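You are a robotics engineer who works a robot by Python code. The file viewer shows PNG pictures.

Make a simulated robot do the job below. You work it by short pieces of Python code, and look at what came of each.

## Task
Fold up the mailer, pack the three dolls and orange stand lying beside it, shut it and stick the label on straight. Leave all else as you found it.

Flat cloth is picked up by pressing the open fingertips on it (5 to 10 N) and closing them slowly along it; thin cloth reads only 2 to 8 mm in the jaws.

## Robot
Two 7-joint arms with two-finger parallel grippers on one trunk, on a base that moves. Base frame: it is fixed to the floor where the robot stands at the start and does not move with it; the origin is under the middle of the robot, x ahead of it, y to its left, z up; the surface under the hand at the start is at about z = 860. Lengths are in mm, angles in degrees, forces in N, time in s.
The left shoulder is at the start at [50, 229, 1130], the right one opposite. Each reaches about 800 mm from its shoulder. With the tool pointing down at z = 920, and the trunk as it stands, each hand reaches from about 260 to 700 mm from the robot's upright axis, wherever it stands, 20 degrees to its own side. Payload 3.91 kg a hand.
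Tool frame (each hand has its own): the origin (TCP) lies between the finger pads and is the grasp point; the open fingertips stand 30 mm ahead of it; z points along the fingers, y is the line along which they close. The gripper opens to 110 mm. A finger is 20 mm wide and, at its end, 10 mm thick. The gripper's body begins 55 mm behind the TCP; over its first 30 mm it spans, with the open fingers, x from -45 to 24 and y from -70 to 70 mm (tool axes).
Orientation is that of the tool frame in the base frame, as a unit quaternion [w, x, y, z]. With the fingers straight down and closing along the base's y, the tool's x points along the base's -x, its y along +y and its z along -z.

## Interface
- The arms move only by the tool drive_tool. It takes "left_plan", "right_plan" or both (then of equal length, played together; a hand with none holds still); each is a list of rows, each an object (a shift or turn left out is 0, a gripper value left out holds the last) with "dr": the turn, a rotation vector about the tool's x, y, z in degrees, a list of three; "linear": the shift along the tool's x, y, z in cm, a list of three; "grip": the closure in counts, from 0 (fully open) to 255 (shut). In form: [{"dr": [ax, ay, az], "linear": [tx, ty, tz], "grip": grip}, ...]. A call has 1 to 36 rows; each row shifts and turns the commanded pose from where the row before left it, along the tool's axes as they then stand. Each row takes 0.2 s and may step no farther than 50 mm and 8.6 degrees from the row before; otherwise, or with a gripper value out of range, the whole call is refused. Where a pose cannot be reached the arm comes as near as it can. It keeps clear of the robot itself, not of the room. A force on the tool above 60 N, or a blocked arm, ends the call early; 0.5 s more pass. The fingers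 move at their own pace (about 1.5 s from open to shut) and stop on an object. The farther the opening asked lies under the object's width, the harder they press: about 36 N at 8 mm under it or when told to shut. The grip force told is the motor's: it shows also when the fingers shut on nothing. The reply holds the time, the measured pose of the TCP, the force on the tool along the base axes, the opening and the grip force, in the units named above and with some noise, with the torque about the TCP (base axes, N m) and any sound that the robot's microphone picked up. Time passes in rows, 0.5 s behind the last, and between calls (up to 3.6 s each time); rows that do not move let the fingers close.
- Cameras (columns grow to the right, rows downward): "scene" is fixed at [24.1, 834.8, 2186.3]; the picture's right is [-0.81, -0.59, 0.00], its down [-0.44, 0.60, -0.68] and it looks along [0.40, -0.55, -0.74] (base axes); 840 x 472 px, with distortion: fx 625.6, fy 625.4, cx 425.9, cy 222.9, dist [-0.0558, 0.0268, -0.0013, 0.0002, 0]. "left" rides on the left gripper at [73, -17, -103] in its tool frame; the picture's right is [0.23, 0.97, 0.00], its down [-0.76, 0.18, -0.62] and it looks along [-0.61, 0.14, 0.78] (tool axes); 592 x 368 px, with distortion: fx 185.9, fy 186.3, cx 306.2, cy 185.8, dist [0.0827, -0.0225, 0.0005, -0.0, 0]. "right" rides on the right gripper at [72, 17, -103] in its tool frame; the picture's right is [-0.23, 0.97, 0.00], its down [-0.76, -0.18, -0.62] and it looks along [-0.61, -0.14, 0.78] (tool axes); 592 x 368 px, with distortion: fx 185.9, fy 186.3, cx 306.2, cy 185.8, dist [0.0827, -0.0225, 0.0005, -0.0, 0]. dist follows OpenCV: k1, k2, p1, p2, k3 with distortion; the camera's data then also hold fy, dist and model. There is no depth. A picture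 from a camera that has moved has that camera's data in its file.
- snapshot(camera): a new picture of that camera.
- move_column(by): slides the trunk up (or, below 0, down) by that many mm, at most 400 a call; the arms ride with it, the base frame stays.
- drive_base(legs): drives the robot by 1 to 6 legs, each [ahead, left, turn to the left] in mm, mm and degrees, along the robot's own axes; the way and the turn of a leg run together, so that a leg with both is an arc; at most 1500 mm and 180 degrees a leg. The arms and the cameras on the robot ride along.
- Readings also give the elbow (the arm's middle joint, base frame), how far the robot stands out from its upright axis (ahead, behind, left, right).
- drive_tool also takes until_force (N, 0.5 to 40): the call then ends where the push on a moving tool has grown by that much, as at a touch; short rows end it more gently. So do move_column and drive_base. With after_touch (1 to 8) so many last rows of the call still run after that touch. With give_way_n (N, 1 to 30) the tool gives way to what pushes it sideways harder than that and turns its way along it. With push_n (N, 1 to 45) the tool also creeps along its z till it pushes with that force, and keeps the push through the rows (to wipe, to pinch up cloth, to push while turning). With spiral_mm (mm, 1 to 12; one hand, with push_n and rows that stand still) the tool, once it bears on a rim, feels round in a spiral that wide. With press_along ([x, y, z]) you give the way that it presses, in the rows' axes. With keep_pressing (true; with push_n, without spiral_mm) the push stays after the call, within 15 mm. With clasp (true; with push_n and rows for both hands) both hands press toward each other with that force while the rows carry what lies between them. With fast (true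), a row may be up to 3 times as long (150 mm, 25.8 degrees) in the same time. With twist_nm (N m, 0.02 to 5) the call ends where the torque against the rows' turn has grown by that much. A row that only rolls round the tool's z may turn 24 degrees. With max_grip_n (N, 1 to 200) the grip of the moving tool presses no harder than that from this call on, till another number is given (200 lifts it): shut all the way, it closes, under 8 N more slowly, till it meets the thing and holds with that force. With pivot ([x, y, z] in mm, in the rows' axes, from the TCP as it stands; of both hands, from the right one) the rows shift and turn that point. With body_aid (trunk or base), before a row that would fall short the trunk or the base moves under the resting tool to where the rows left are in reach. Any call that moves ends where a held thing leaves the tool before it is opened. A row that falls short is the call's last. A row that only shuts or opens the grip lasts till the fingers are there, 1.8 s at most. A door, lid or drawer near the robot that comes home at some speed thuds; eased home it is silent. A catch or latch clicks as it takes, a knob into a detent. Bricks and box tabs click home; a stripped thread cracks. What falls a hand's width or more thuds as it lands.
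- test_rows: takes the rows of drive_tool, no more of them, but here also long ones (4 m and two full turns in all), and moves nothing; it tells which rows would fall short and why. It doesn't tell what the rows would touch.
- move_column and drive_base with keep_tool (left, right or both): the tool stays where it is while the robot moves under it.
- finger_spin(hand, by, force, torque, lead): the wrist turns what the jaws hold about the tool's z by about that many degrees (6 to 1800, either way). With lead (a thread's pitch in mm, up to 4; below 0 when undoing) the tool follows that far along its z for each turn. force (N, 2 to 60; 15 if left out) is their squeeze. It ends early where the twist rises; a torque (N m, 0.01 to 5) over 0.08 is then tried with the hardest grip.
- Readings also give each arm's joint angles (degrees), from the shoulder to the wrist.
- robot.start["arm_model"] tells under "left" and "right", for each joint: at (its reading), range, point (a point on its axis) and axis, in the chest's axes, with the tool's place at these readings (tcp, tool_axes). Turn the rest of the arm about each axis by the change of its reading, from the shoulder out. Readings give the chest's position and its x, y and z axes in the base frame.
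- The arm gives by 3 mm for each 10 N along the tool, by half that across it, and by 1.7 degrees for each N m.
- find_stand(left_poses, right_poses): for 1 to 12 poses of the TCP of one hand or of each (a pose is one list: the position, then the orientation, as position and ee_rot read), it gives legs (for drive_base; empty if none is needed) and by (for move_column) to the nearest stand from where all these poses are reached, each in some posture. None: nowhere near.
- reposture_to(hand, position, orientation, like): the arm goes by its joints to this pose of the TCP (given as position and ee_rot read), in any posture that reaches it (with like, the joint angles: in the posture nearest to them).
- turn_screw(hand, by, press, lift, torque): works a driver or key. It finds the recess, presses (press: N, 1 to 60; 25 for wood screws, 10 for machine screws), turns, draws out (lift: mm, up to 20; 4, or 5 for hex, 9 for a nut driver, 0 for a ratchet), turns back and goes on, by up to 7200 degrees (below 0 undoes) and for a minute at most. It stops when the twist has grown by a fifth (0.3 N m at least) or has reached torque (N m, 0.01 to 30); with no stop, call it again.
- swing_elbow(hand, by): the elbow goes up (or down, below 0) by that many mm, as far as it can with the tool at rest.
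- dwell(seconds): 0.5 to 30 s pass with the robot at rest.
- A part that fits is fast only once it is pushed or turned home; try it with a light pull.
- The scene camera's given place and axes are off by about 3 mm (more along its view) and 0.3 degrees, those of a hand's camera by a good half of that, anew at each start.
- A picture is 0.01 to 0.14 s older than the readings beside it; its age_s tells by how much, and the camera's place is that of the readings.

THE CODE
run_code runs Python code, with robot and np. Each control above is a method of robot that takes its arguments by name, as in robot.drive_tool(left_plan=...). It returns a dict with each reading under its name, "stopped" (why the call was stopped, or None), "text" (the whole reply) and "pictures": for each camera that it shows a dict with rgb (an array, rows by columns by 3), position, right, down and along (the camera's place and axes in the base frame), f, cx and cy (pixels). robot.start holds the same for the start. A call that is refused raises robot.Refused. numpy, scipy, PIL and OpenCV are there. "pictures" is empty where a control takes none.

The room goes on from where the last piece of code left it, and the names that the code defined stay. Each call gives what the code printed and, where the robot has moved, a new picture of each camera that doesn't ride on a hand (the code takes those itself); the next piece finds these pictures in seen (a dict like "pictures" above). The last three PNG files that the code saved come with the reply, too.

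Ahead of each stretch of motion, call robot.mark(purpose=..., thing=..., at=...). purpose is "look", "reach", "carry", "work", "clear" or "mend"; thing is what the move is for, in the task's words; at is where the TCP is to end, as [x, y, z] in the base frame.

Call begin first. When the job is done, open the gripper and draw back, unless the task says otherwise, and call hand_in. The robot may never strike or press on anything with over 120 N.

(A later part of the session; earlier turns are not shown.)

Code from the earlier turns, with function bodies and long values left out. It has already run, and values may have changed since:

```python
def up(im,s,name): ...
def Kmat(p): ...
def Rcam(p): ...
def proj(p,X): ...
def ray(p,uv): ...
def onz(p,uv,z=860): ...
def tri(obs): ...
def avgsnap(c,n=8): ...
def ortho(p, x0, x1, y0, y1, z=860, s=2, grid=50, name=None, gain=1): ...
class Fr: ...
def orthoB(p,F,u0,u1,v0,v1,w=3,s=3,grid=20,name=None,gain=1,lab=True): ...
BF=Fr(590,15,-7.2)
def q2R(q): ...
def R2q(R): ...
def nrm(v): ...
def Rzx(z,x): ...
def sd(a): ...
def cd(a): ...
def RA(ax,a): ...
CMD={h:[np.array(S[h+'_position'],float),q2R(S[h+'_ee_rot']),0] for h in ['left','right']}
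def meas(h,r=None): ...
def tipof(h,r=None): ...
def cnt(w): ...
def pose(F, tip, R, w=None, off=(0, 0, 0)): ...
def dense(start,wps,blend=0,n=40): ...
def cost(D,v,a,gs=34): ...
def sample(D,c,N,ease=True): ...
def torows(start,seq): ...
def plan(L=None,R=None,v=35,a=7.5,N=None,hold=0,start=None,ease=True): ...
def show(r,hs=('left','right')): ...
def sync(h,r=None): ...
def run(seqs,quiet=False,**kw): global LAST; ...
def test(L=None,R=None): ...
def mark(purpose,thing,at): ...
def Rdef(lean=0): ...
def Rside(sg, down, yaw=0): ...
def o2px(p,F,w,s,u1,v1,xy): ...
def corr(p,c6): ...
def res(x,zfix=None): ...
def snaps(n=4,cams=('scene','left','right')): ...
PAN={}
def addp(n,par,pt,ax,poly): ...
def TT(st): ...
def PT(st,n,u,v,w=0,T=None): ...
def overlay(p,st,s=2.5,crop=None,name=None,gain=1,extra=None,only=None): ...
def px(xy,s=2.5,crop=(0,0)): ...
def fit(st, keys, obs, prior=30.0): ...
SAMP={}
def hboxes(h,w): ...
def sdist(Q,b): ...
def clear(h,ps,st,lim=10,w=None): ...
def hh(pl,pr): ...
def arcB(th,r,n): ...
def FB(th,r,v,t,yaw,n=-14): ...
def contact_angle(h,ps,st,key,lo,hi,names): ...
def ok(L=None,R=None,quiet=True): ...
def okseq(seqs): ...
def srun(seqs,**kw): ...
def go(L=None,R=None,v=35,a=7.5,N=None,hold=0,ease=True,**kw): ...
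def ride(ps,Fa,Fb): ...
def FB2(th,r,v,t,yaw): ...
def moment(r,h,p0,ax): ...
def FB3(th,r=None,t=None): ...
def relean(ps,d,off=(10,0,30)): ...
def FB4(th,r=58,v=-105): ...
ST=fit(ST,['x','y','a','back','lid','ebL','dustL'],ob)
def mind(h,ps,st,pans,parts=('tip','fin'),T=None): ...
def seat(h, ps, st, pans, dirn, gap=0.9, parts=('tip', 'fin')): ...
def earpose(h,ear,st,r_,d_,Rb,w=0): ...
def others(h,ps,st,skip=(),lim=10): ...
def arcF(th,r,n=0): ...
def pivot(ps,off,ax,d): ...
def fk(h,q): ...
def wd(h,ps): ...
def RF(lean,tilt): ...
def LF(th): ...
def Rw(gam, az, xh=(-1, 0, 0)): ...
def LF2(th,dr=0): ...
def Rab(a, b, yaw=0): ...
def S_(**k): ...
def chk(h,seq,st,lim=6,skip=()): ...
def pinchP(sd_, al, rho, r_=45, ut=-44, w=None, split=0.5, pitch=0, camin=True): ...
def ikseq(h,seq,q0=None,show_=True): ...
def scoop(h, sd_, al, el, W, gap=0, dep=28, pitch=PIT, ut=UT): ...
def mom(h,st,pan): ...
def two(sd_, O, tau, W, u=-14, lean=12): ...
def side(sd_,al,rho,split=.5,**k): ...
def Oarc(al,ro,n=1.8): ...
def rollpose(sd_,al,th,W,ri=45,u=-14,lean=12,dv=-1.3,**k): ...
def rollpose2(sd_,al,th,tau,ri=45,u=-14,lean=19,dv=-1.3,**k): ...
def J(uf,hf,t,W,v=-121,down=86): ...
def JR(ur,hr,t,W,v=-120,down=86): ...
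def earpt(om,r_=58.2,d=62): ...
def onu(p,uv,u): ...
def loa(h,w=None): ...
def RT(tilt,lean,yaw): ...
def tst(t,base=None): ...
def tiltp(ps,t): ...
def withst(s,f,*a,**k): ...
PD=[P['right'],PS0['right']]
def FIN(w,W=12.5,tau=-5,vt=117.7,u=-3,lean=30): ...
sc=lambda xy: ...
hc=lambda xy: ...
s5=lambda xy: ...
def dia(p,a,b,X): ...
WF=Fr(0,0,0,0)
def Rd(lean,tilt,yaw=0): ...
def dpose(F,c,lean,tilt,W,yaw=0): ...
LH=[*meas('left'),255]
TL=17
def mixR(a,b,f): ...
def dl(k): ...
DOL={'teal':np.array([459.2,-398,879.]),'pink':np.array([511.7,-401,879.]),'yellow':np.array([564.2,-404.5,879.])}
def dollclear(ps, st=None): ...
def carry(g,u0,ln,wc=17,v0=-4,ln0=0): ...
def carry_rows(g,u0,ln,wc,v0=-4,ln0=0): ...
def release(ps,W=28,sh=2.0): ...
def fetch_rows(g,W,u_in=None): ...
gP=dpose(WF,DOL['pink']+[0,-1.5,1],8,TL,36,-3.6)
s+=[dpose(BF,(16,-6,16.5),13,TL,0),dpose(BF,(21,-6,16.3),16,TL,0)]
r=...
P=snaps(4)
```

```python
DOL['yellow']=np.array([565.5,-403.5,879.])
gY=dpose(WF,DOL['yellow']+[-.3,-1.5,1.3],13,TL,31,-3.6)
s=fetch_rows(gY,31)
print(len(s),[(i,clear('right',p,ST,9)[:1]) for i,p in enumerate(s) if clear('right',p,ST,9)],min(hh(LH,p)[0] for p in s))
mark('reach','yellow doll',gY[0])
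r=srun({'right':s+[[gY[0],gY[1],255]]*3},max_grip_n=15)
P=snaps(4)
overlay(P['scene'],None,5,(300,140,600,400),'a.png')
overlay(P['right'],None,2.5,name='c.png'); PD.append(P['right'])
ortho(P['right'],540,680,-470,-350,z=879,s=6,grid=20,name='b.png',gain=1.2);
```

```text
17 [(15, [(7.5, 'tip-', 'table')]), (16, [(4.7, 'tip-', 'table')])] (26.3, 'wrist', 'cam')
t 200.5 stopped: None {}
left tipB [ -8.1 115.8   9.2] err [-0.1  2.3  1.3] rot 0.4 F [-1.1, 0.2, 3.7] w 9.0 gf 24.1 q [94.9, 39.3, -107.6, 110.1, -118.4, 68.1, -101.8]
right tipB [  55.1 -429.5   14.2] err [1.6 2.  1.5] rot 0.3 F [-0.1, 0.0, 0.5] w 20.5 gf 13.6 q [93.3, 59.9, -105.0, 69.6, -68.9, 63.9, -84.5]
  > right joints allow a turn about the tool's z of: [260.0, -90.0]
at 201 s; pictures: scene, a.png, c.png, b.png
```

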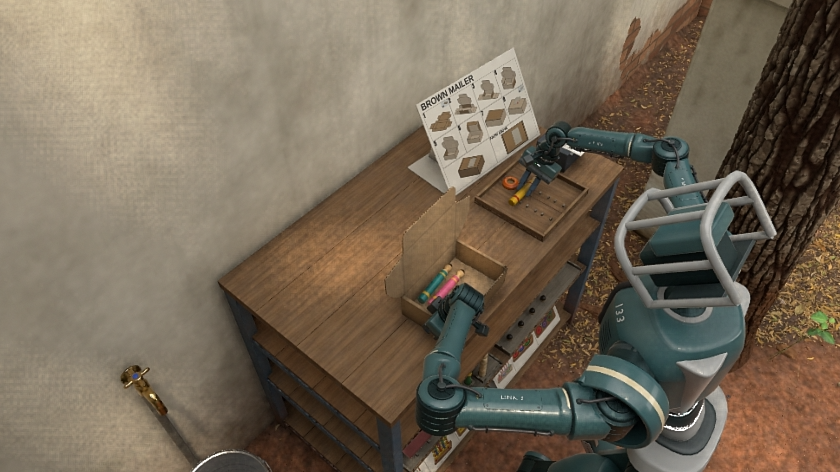

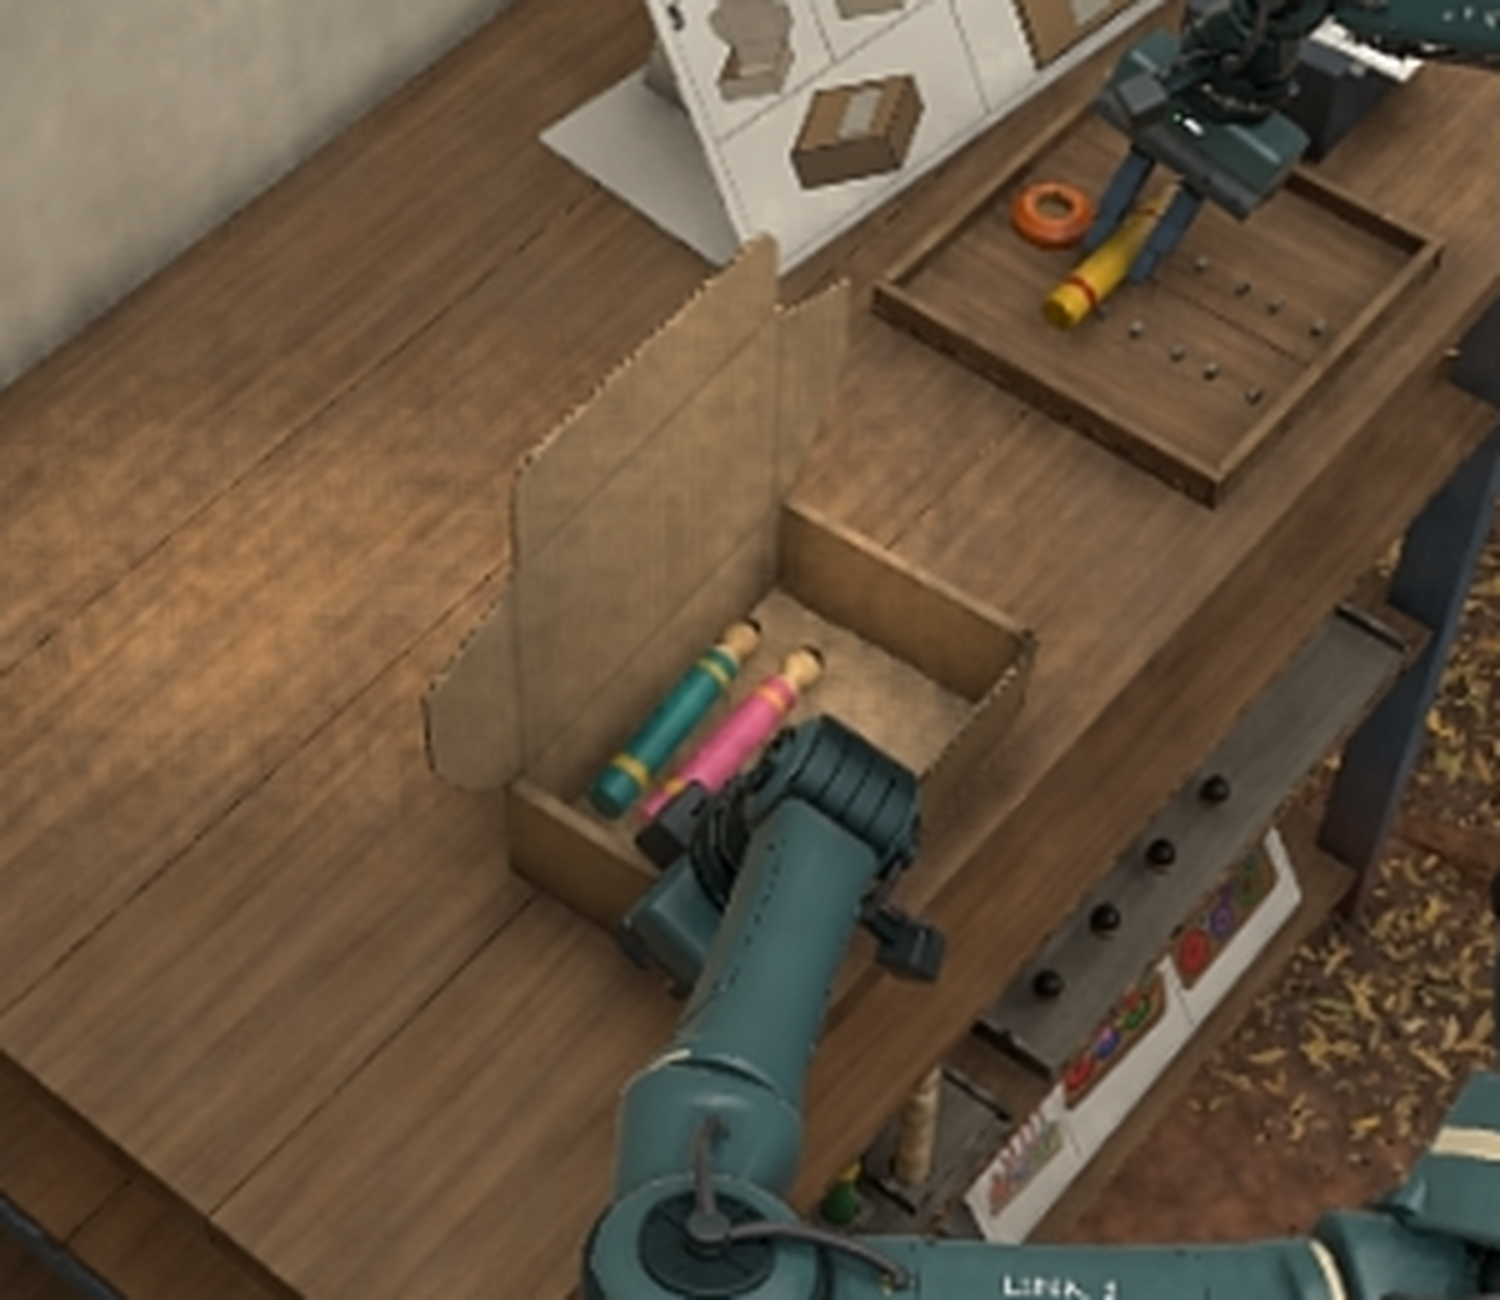

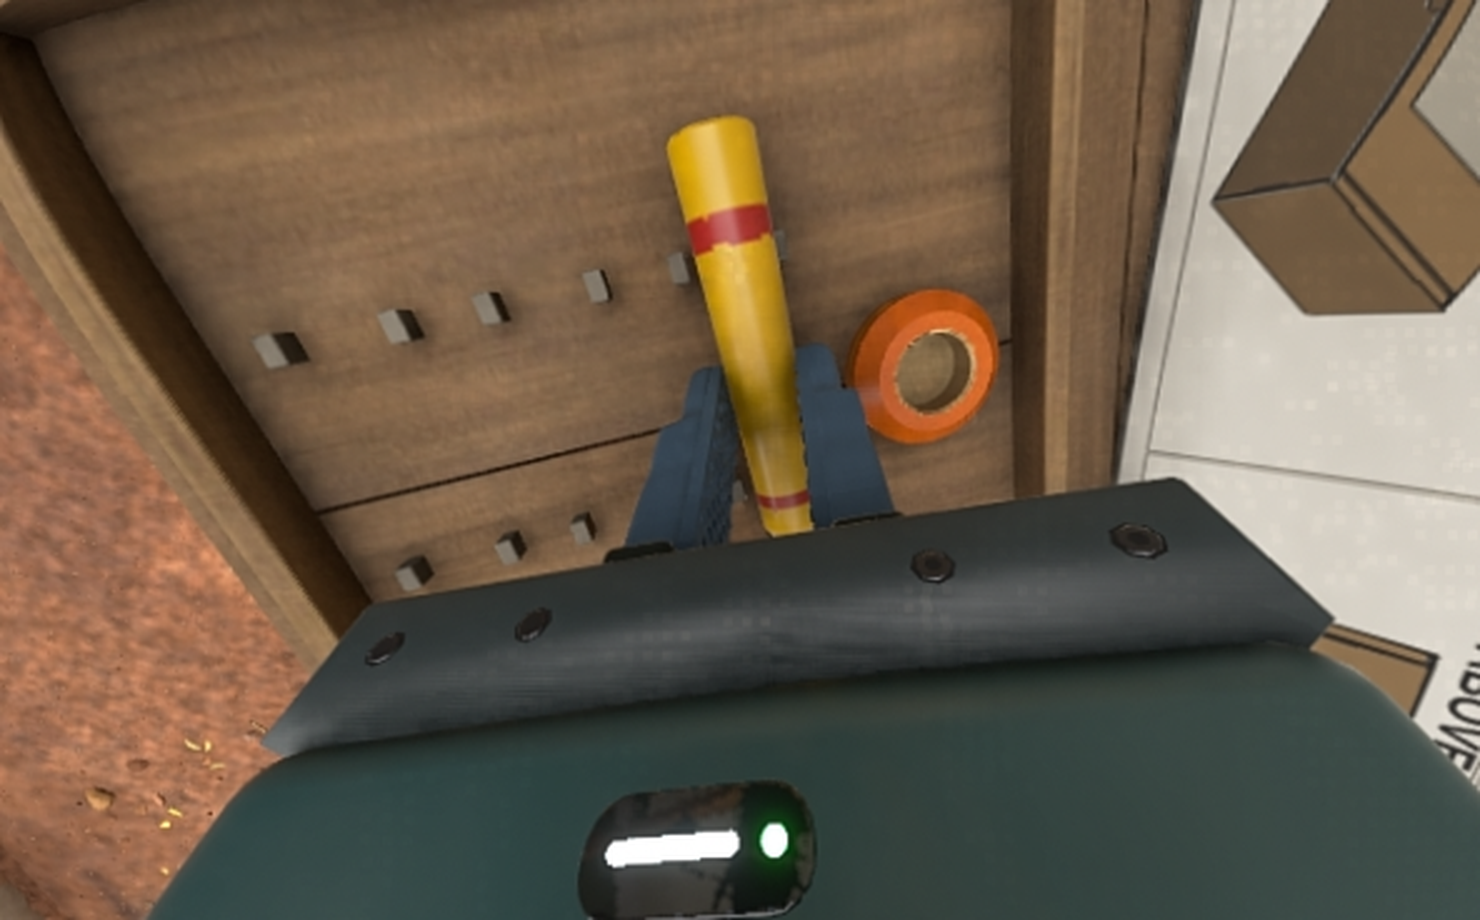

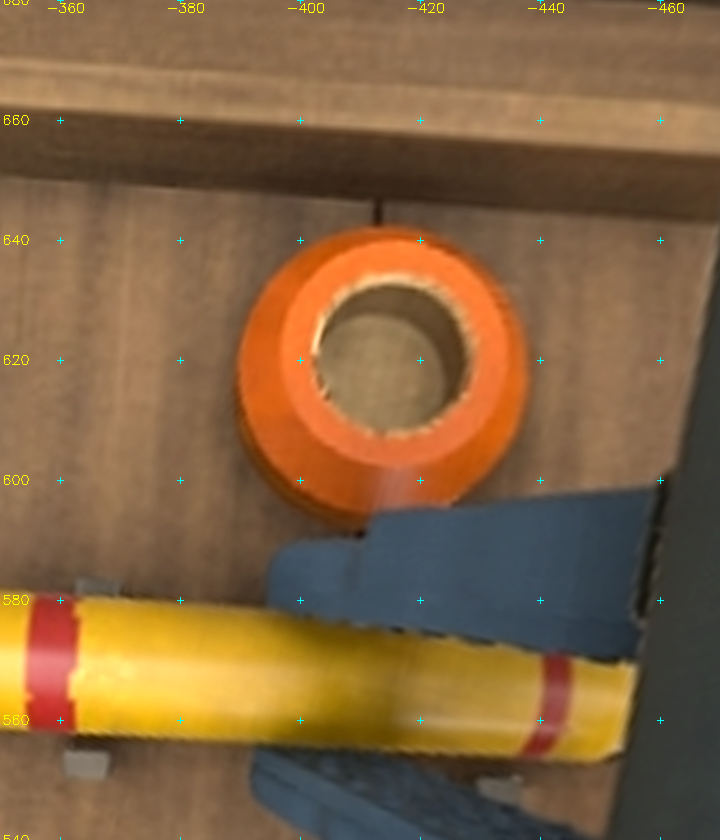

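```python
print('pink',BF.B(onz(P['scene'],[s5((678,788)),s5((803,666))],876)).round(1),'teal',BF.B(onz(P['scene'],[s5((607,797)),s5((742,638))],876)).round(1))
s=carry_rows(CMD['right'],-11,0,19,v0=-6,ln0=13)[:-1]
s+=[dpose(BF,(-7,-6,18),1,TL,0),dpose(BF,(-3,-6,17.5),2,TL,0)]
print(min(dollclear(p) for p in s[:-4]),[(i,clear('right',[p[0],p[1],cnt(22)],ST,10)[:2]) for i,p in enumerate(s) if clear('right',[p[0],p[1],cnt(22)],ST,10)],min(hh(LH,p)[0] for p in s))
print([(round(float(np.linalg.norm(r_['dr'])),1),round(float(np.linalg.norm(r_['linear'])*10))) for r_ in torows(CMD['right'],s)])
mark('carry','yellow doll',s[-1][0])
r=srun({'right':s})
if not r['stopped'] and abs(r['right_gripper_width']-20.7)<1.5:
    rl=release(s[-1],27,1.5); mark('clear','yellow doll',rl[0]); r=srun({'right':[rl,rl]})
P=snaps(4)
overlay(P['scene'],None,5,(300,140,600,400),'a.png')
overlay(P['right'],ST,2.5,name='c.png',gain=1.3);
```

```text
pink [[ 32.7  35.5  14. ]
 [ 27.3 -68.   14. ]] teal [[ 58.1  62.1  14. ]
 [ 64.1 -63.7  14. ]]
(14.8, 'rimR') [(17, [(8.8, 'tip-', 'base', (-25, -14)), (9.3, 'tip+', 'base', (7, -14))]), (18, [(8.0, 'tip-', 'base', (-21, -14)), (8.7, 'tip-', 'table')])] (29.3, 'wrist', 'cam')
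[(0.0, 16), (0.0, 29), (1.2, 39), (1.2, 39), (1.2, 39), (1.2, 39), (1.4, 37), (1.6, 39), (1.6, 39), (1.6, 39), (1.6, 39), (0.6, 38), (0.0, 39), (0.0, 35), (0.0, 39), (0.0, 15), (0.0, 8), (1.0, 5), (1.0, 4)]
t 204.6 stopped: None {}
left tipB [ -8.1 115.8   9.2] err [-0.1  2.3  1.3] rot 0.4 F [-0.1, 0.3, 3.4] w 9.0 gf 24.5 q [94.9, 39.3, -107.6, 110.1, -118.3, 68.1, -101.8]
right tipB [-3.3 -2.8 12. ] err [-0.2  1.4  0.3] rot 0.4 F [-0.2, 0.3, -1.1] w 20.5 gf 13.3 q [94.9, 14.1, -106.1, 77.6, -74.9, 60.8, -29.8]
  > right joints allow a turn about the tool's z of: [220.0, -140.0]
t 205.3 stopped: None {}
left tipB [ -8.1 115.8   9.2] err [-0.1  2.3  1.3] rot 0.4 F [-0.5, 1.1, 4.2] w 9.0 gf 24.4 q [94.9, 39.3, -107.6, 110.1, -118.3, 68.1, -101.8]
right tipB [-2.7 -3.5 11.1] err [-1.2  0.8 -0.7] rot 0.2 F [-0.4, -0.3, 0.3] w 27.7 gf 0.0 q [94.9, 14.1, -106.0, 77.3, -74.9, 60.9, -30.0]
  > right joints allow a turn about the tool's z of: [230.0, -140.0]
at 205 s; pictures: scene, a.png, c.png
```

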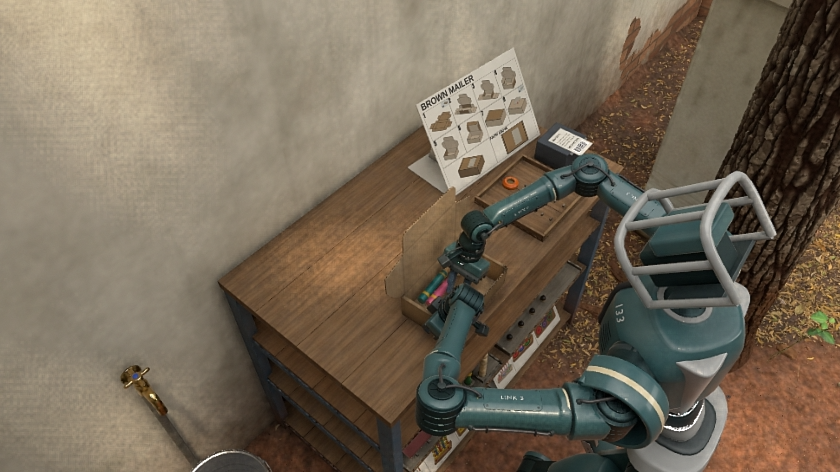

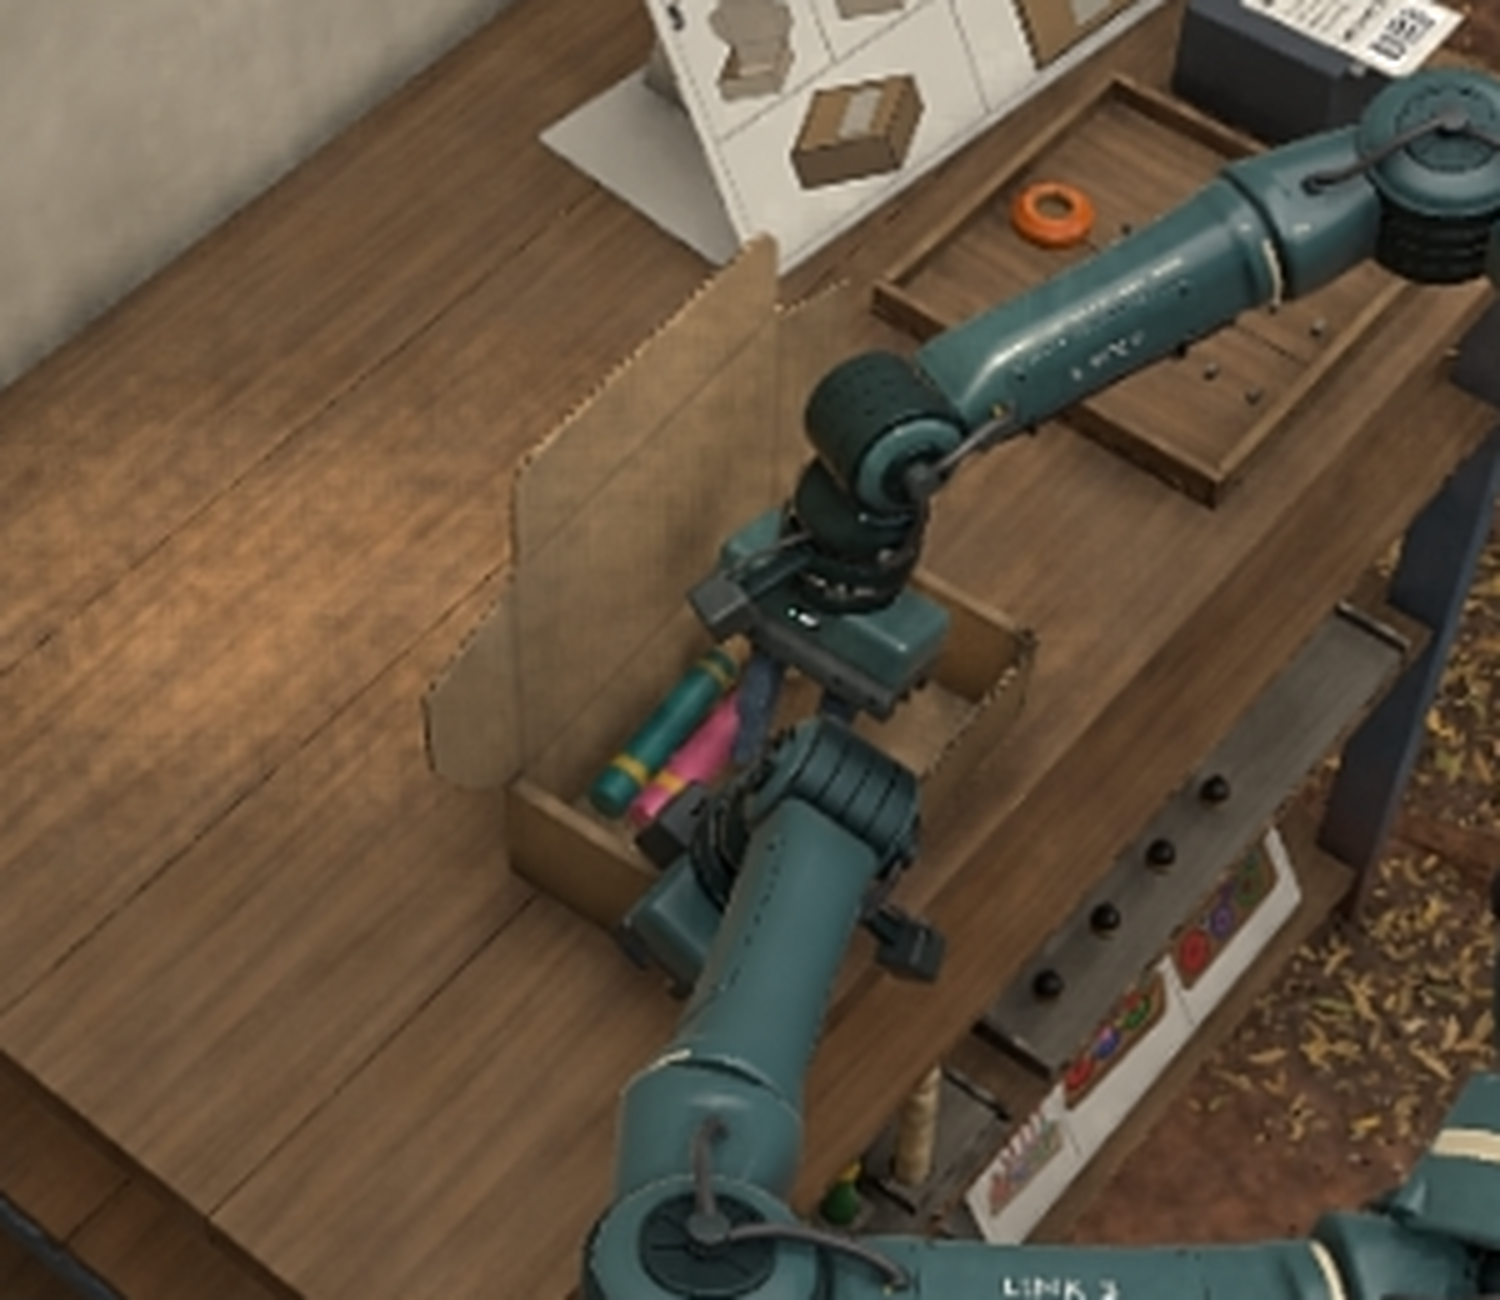

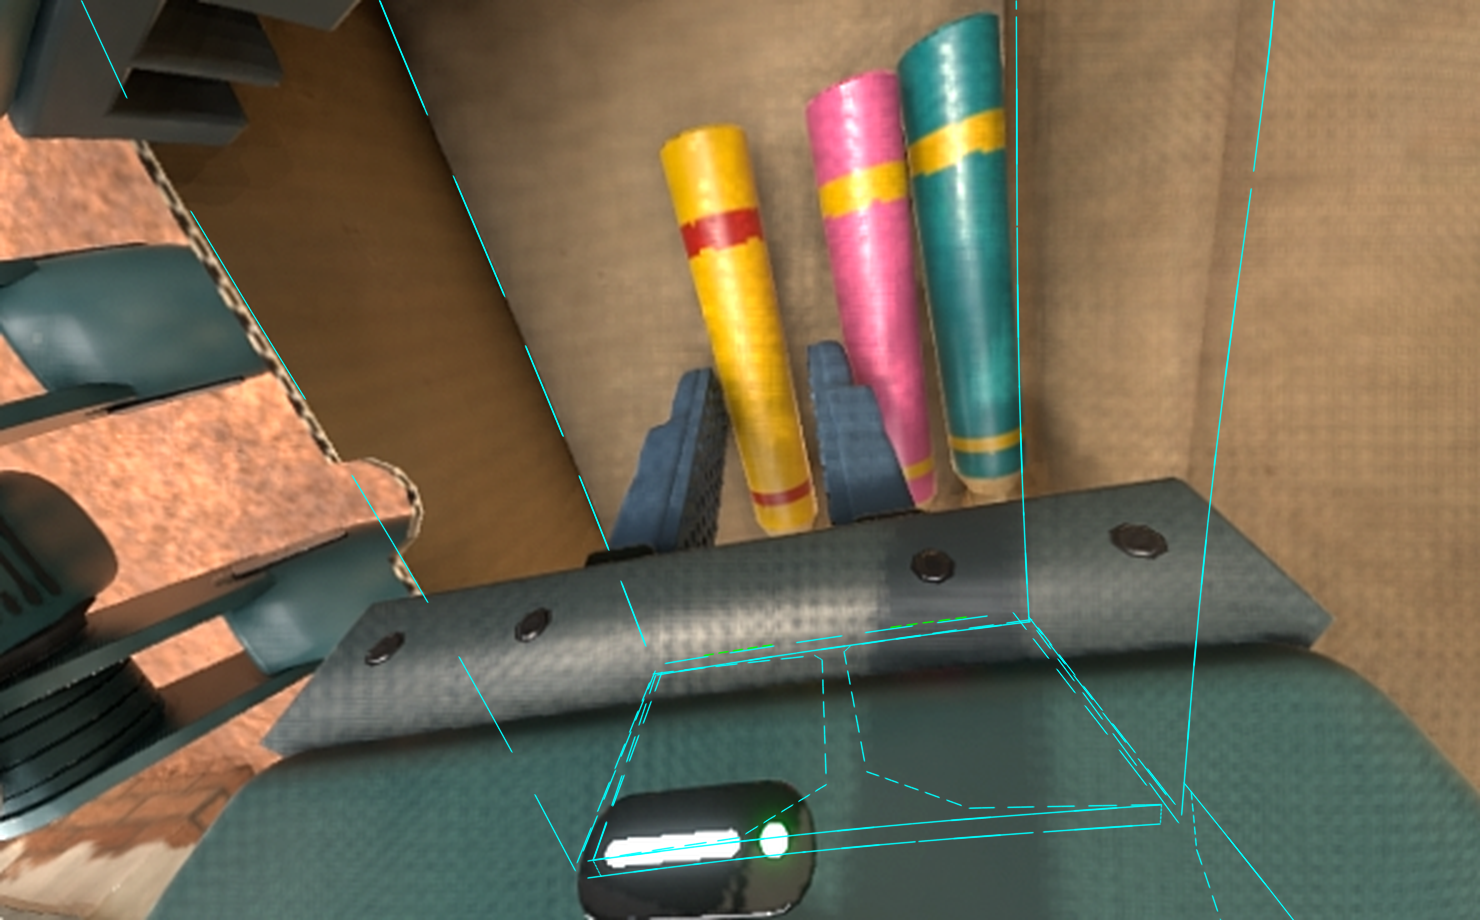

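```python
STD=np.array([617.8,-413.3,868.])
gS=pose(WF,STD+[0.5,-1.5,3.6],RA([0,0,1],-6)@Rdef(13),64)
c=CMD['right']
w1=[c[0]+[0,0,28],c[1],c[2]]
w2=[c[0]+BF.R@np.array([-3,-30,78]),c[1],cnt(36)]
w3=[BF.W((-10,-140,135)),mixR(c[1],gS[1],.3),cnt(55)]
hv=[gS[0]+[-5,0,32],gS[1],gS[2]]
w4=[hv[0]+np.array([-30,55,45]),mixR(c[1],gS[1],.88),gS[2]]
s=[[c[0]+[0,0,11],c[1],c[2]],w1]+plan(R=[w2,w3,w4,hv],v=42,a=8.3,ease=False,start={'right':w1})['right']
s+=[[hv[0]+(gS[0]-hv[0])*f,gS[1],gS[2]] for f in (.55,.88,1)]
print(len(s),[(i,clear('right',p,ST,12)[:1]) for i,p in enumerate(s) if clear('right',p,ST,12)],min(hh(LH,p)[0] for p in s))
def xmax(ps):
    B=hboxes('right',64); return max((np.array([[a,b_,c_] for a in b[0] for b_ in b[1] for c_ in b[2]])@ps[1].T+ps[0])[:,0].max() for b in B.values())
print([round(xmax(p)) for p in s])
mark('reach','orange stand',gS[0])
r=srun({'right':s})
P=snaps(4)
overlay(P['scene'],None,5,(300,140,600,400),'a.png')
overlay(P['right'],None,2.5,name='c.png'); PD.append(P['right'])
```

```text
18 [(7, [(8.7, 'body', 'dustR', (267, -170))]), (16, [(11.8, 'tip+', 'table')]), (17, [(8.0, 'tip+', 'table')])] (35.8, 'wrist', 'cam')
[587, 587, 584, 584, 584, 582, 583, 591, 597, 602, 606, 609, 617, 629, 641, 644, 645, 646]
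t 209.4 stopped: None {}
left tipB [ -8.2 115.8   9.2] err [-0.2  2.3  1.3] rot 0.4 F [-0.6, -0.1, 3.9] w 9.0 gf 24.4 q [94.8, 39.3, -107.7, 110.1, -118.4, 68.0, -101.7]
right tipB [ 104.6 -440.6    9.6] err [-0.8  1.4 -0. ] rot 0.3 F [-0.1, 0.0, 0.7] w 63.8 gf 0.0 q [92.7, 47.0, -105.1, 58.6, -85.6, 67.6, -162.3]
  > right joints allow a turn about the tool's z of: [330.0, -10.0]
at 209 s; pictures: scene, a.png, c.png
```

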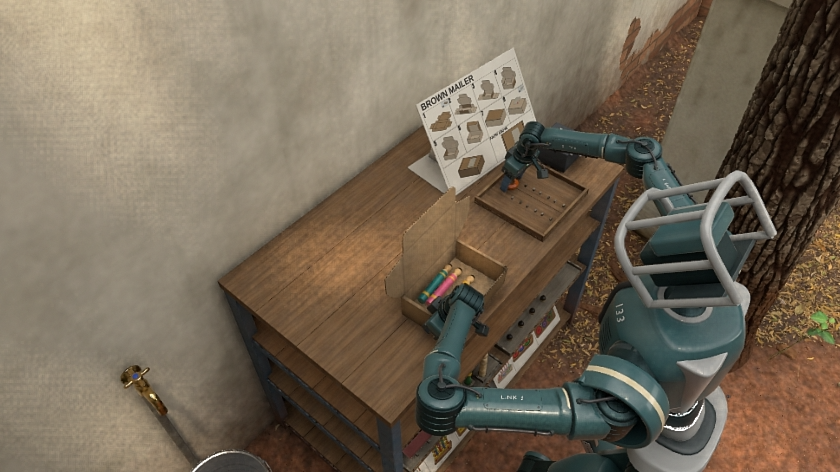

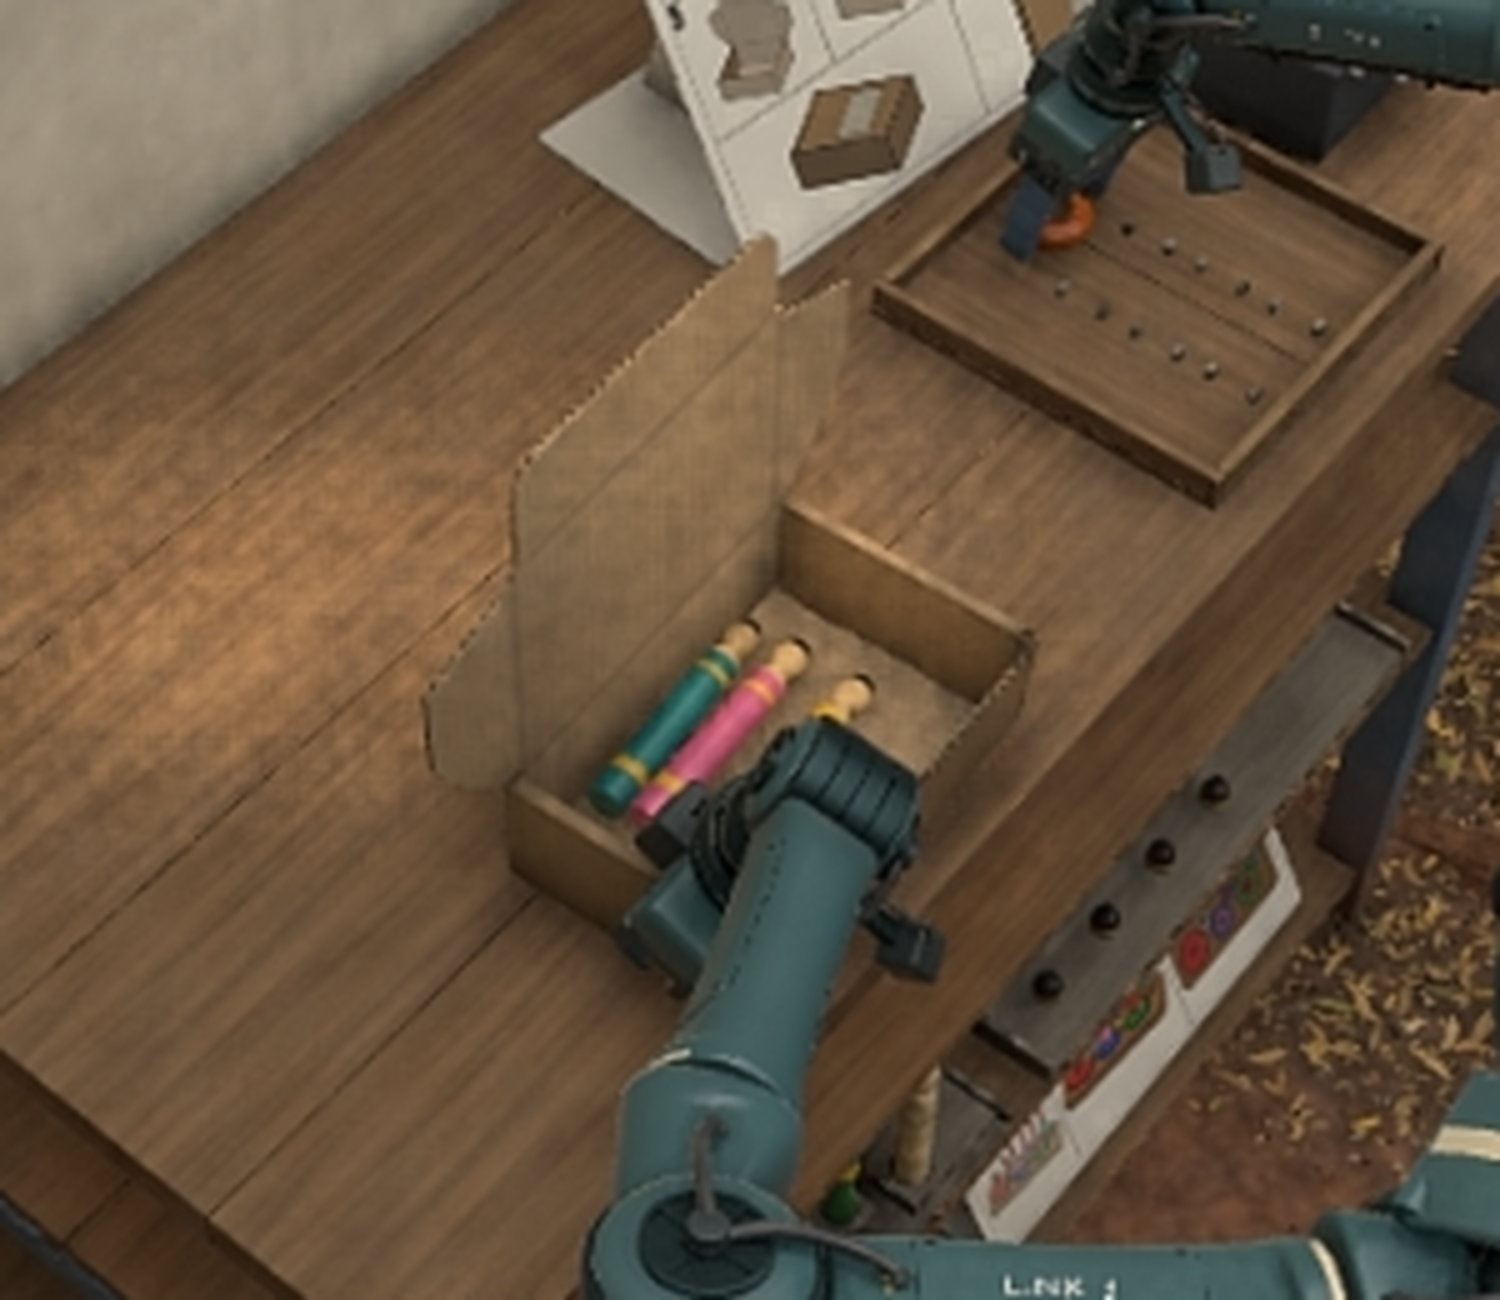

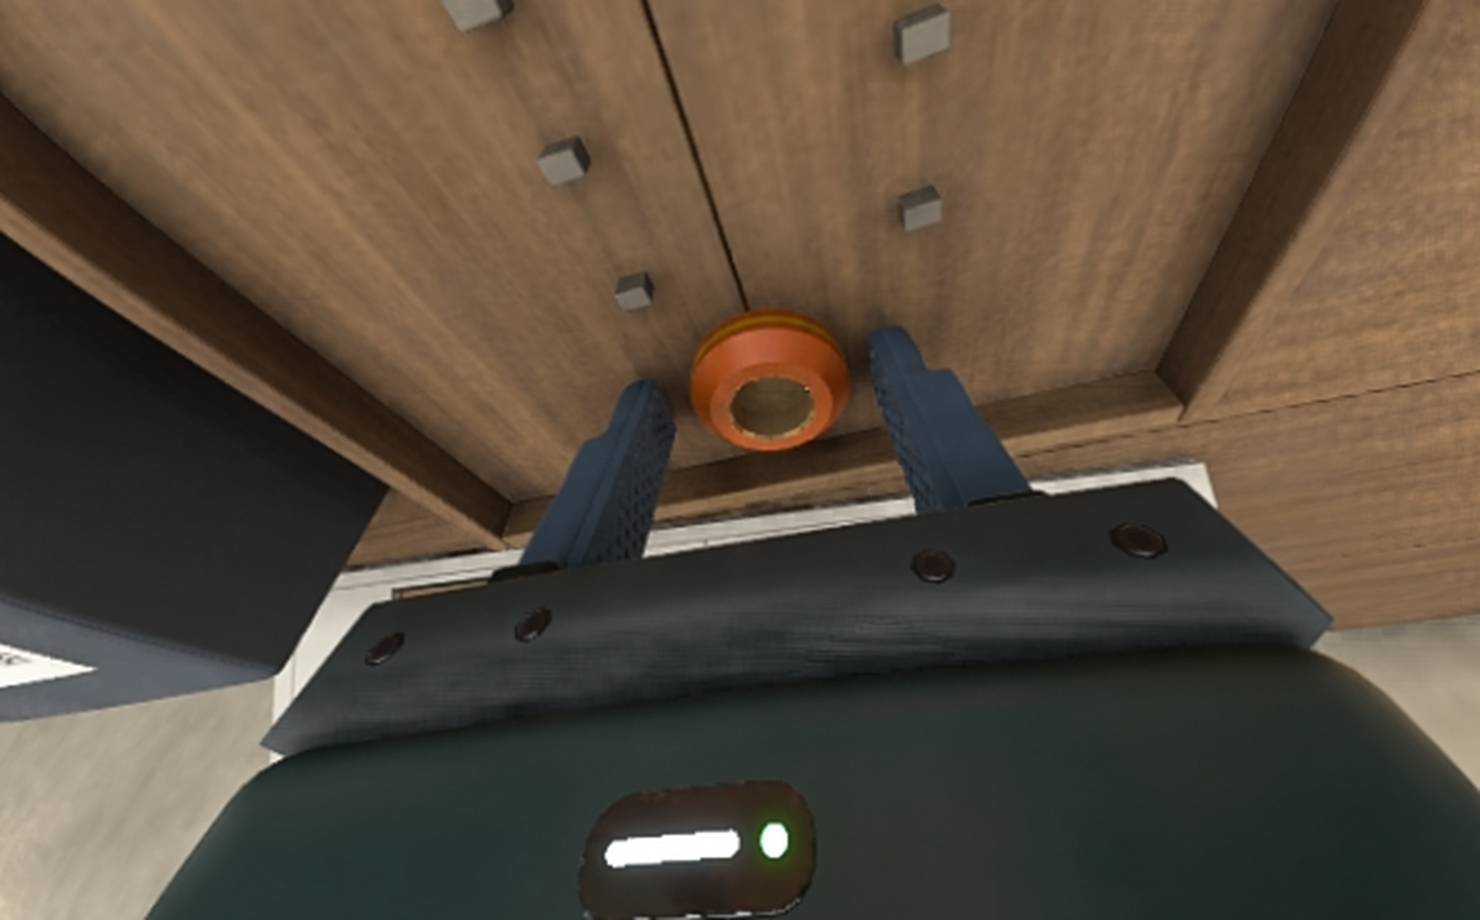

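```python
g=CMD['right']
mark('reach','orange stand',g[0])
r=srun({'right':[[g[0],g[1],255]]*3},max_grip_n=15)
def sp(u,v,w,yaw=0): return pose(BF,(u,v,w),RA([0,0,1],yaw)@Rdef(13),0)
W=[[g[0]+[-6,3,48],g[1],255],sp(25,-300,108,-3),sp(-32,-150,112),sp(-42,-62,92),sp(-45,-45,55),sp(-45,-44,28)]
s=[[g[0]+(W[0][0]-g[0])*f,g[1],255] for f in (.3,.98)]
s+=plan(R=W[1:],v=42,a=7,ease=False,start={'right':s[-1]})['right']+[sp(-45,-44,14),sp(-43,-44,9.5),sp(-37,-44,8.3),sp(-33,-44,7.8)]
def stclear(ps):
    T=TT(ST); c=ps[0]+ps[1][:,2]*30; best=(1e9,)
    for n in PAN:
        if n=='base': continue
        Q=SAMP[n]@T[n][0].T+T[n][1]-c; d=np.hypot(np.maximum(np.hypot(Q[:,0],Q[:,1])-24,0),np.maximum(np.abs(Q[:,2]-5.5)-9.5,0)).min()-1.4
        if d<best[0]: best=(round(float(d),1),n)
    return best
print([stclear(p) for p in s[5:]],[(i,clear('right',[p[0],p[1],cnt(56)],ST,10)[:2]) for i,p in enumerate(s) if clear('right',[p[0],p[1],cnt(56)],ST,10)],min(hh(LH,[p[0],p[1],cnt(56)])[0] for p in s),okseq({'right':s}))
```

```text
t 210.9 stopped: None {}
left tipB [ -8.2 115.8   9.2] err [-0.2  2.3  1.3] rot 0.4 F [-0.6, 0.7, 4.0] w 9.0 gf 24.3 q [94.8, 39.2, -107.7, 110.1, -118.4, 68.0, -101.7]
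right tipB [ 104.4 -440.1   10.1] err [-1.   1.9  0.5] rot 0.3 F [0.0, 1.4, 0.7] w 47.2 gf 11.9 q [92.8, 47.1, -105.1, 58.9, -85.7, 67.6, -162.2]
  > right joints allow a turn about the tool's z of: [330.0, -10.0]
[(118.9, 'dustR'), (92.5, 'dustR'), (75.3, 'dustR'), (56.8, 'outR'), (34.2, 'rimR'), (24.4, 'rimR'), (20.0, 'rimR'), (11.8, 'front'), (8.7, 'front'), (8.0, 'front'), (9.7, 'front'), (15.6, 'front'), (19.6, 'front')] [(15, [(7.0, 'tip+', 'base', (-53, -14)), (7.0, 'tip-', 'base', (-53, -74))]), (16, [(5.9, 'tip+', 'base', (-45, -6)), (5.9, 'tip-', 'base', (-45, -78))]), (17, [(5.4, 'tip+', 'base', (-41, -14)), (5.4, 'tip-', 'base', (-41, -78))])] (17.8, 'body', 'body') True
at 211 s; pictures: scene
```

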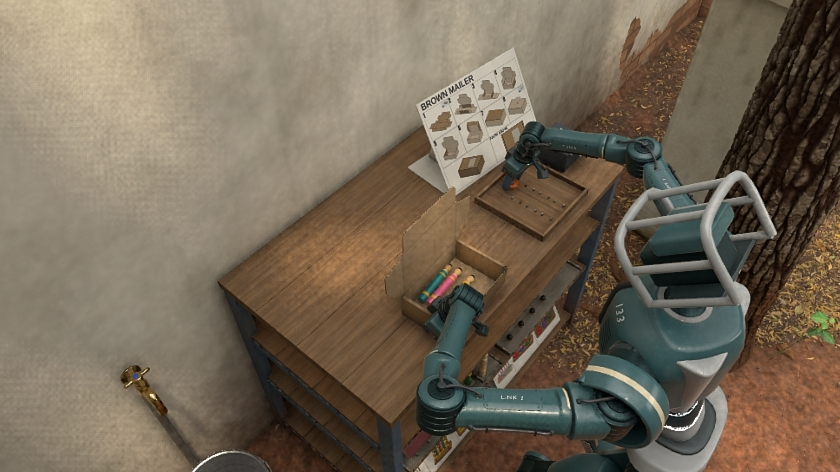

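```python
PD.append(snaps(4,('right',))['right'])
mark('carry','orange stand',s[-1][0])
r=srun({'right':s})
if not r['stopped'] and abs(r['right_gripper_width']-47.2)<1.5:
    rl=[s[-1][0],s[-1][1],cnt(58)]; mark('clear','orange stand',rl[0]); r=srun({'right':[rl,rl]})
P=snaps(4)
overlay(P['scene'],None,5,(300,140,600,400),'a.png')
overlay(P['right'],ST,2.5,name='c.png',gain=1.3);
```

```text
t 214.9 stopped: None {}
left tipB [ -8.1 115.8   9.2] err [-0.1  2.3  1.3] rot 0.4 F [-1.0, 0.5, 5.0] w 9.0 gf 24.6 q [94.7, 39.2, -107.7, 110.0, -118.6, 67.9, -101.7]
right tipB [-34.1 -42.4   5.9] err [-1.   1.8 -1.9] rot 0.3 F [-0.1, 0.0, -0.1] w 47.2 gf 12.7 q [97.6, 14.2, -108.2, 93.3, -96.8, 71.5, -97.9]
  > right joints allow a turn about the tool's z of: [270.0, -70.0]
t 215.6 stopped: None {}
left tipB [ -8.1 115.8   9.2] err [-0.1  2.3  1.3] rot 0.4 F [-0.1, 0.4, 3.7] w 9.0 gf 23.9 q [94.7, 39.2, -107.7, 110.0, -118.6, 67.9, -101.7]
right tipB [-34.4 -42.3   6.2] err [-1.3  1.9 -1.6] rot 0.3 F [0.4, 1.0, -0.1] w 57.5 gf 0.1 q [97.6, 14.2, -108.2, 93.3, -96.8, 71.5, -97.9]
  > right joints allow a turn about the tool's z of: [270.0, -70.0]
at 216 s; pictures: scene, a.png, c.png
```

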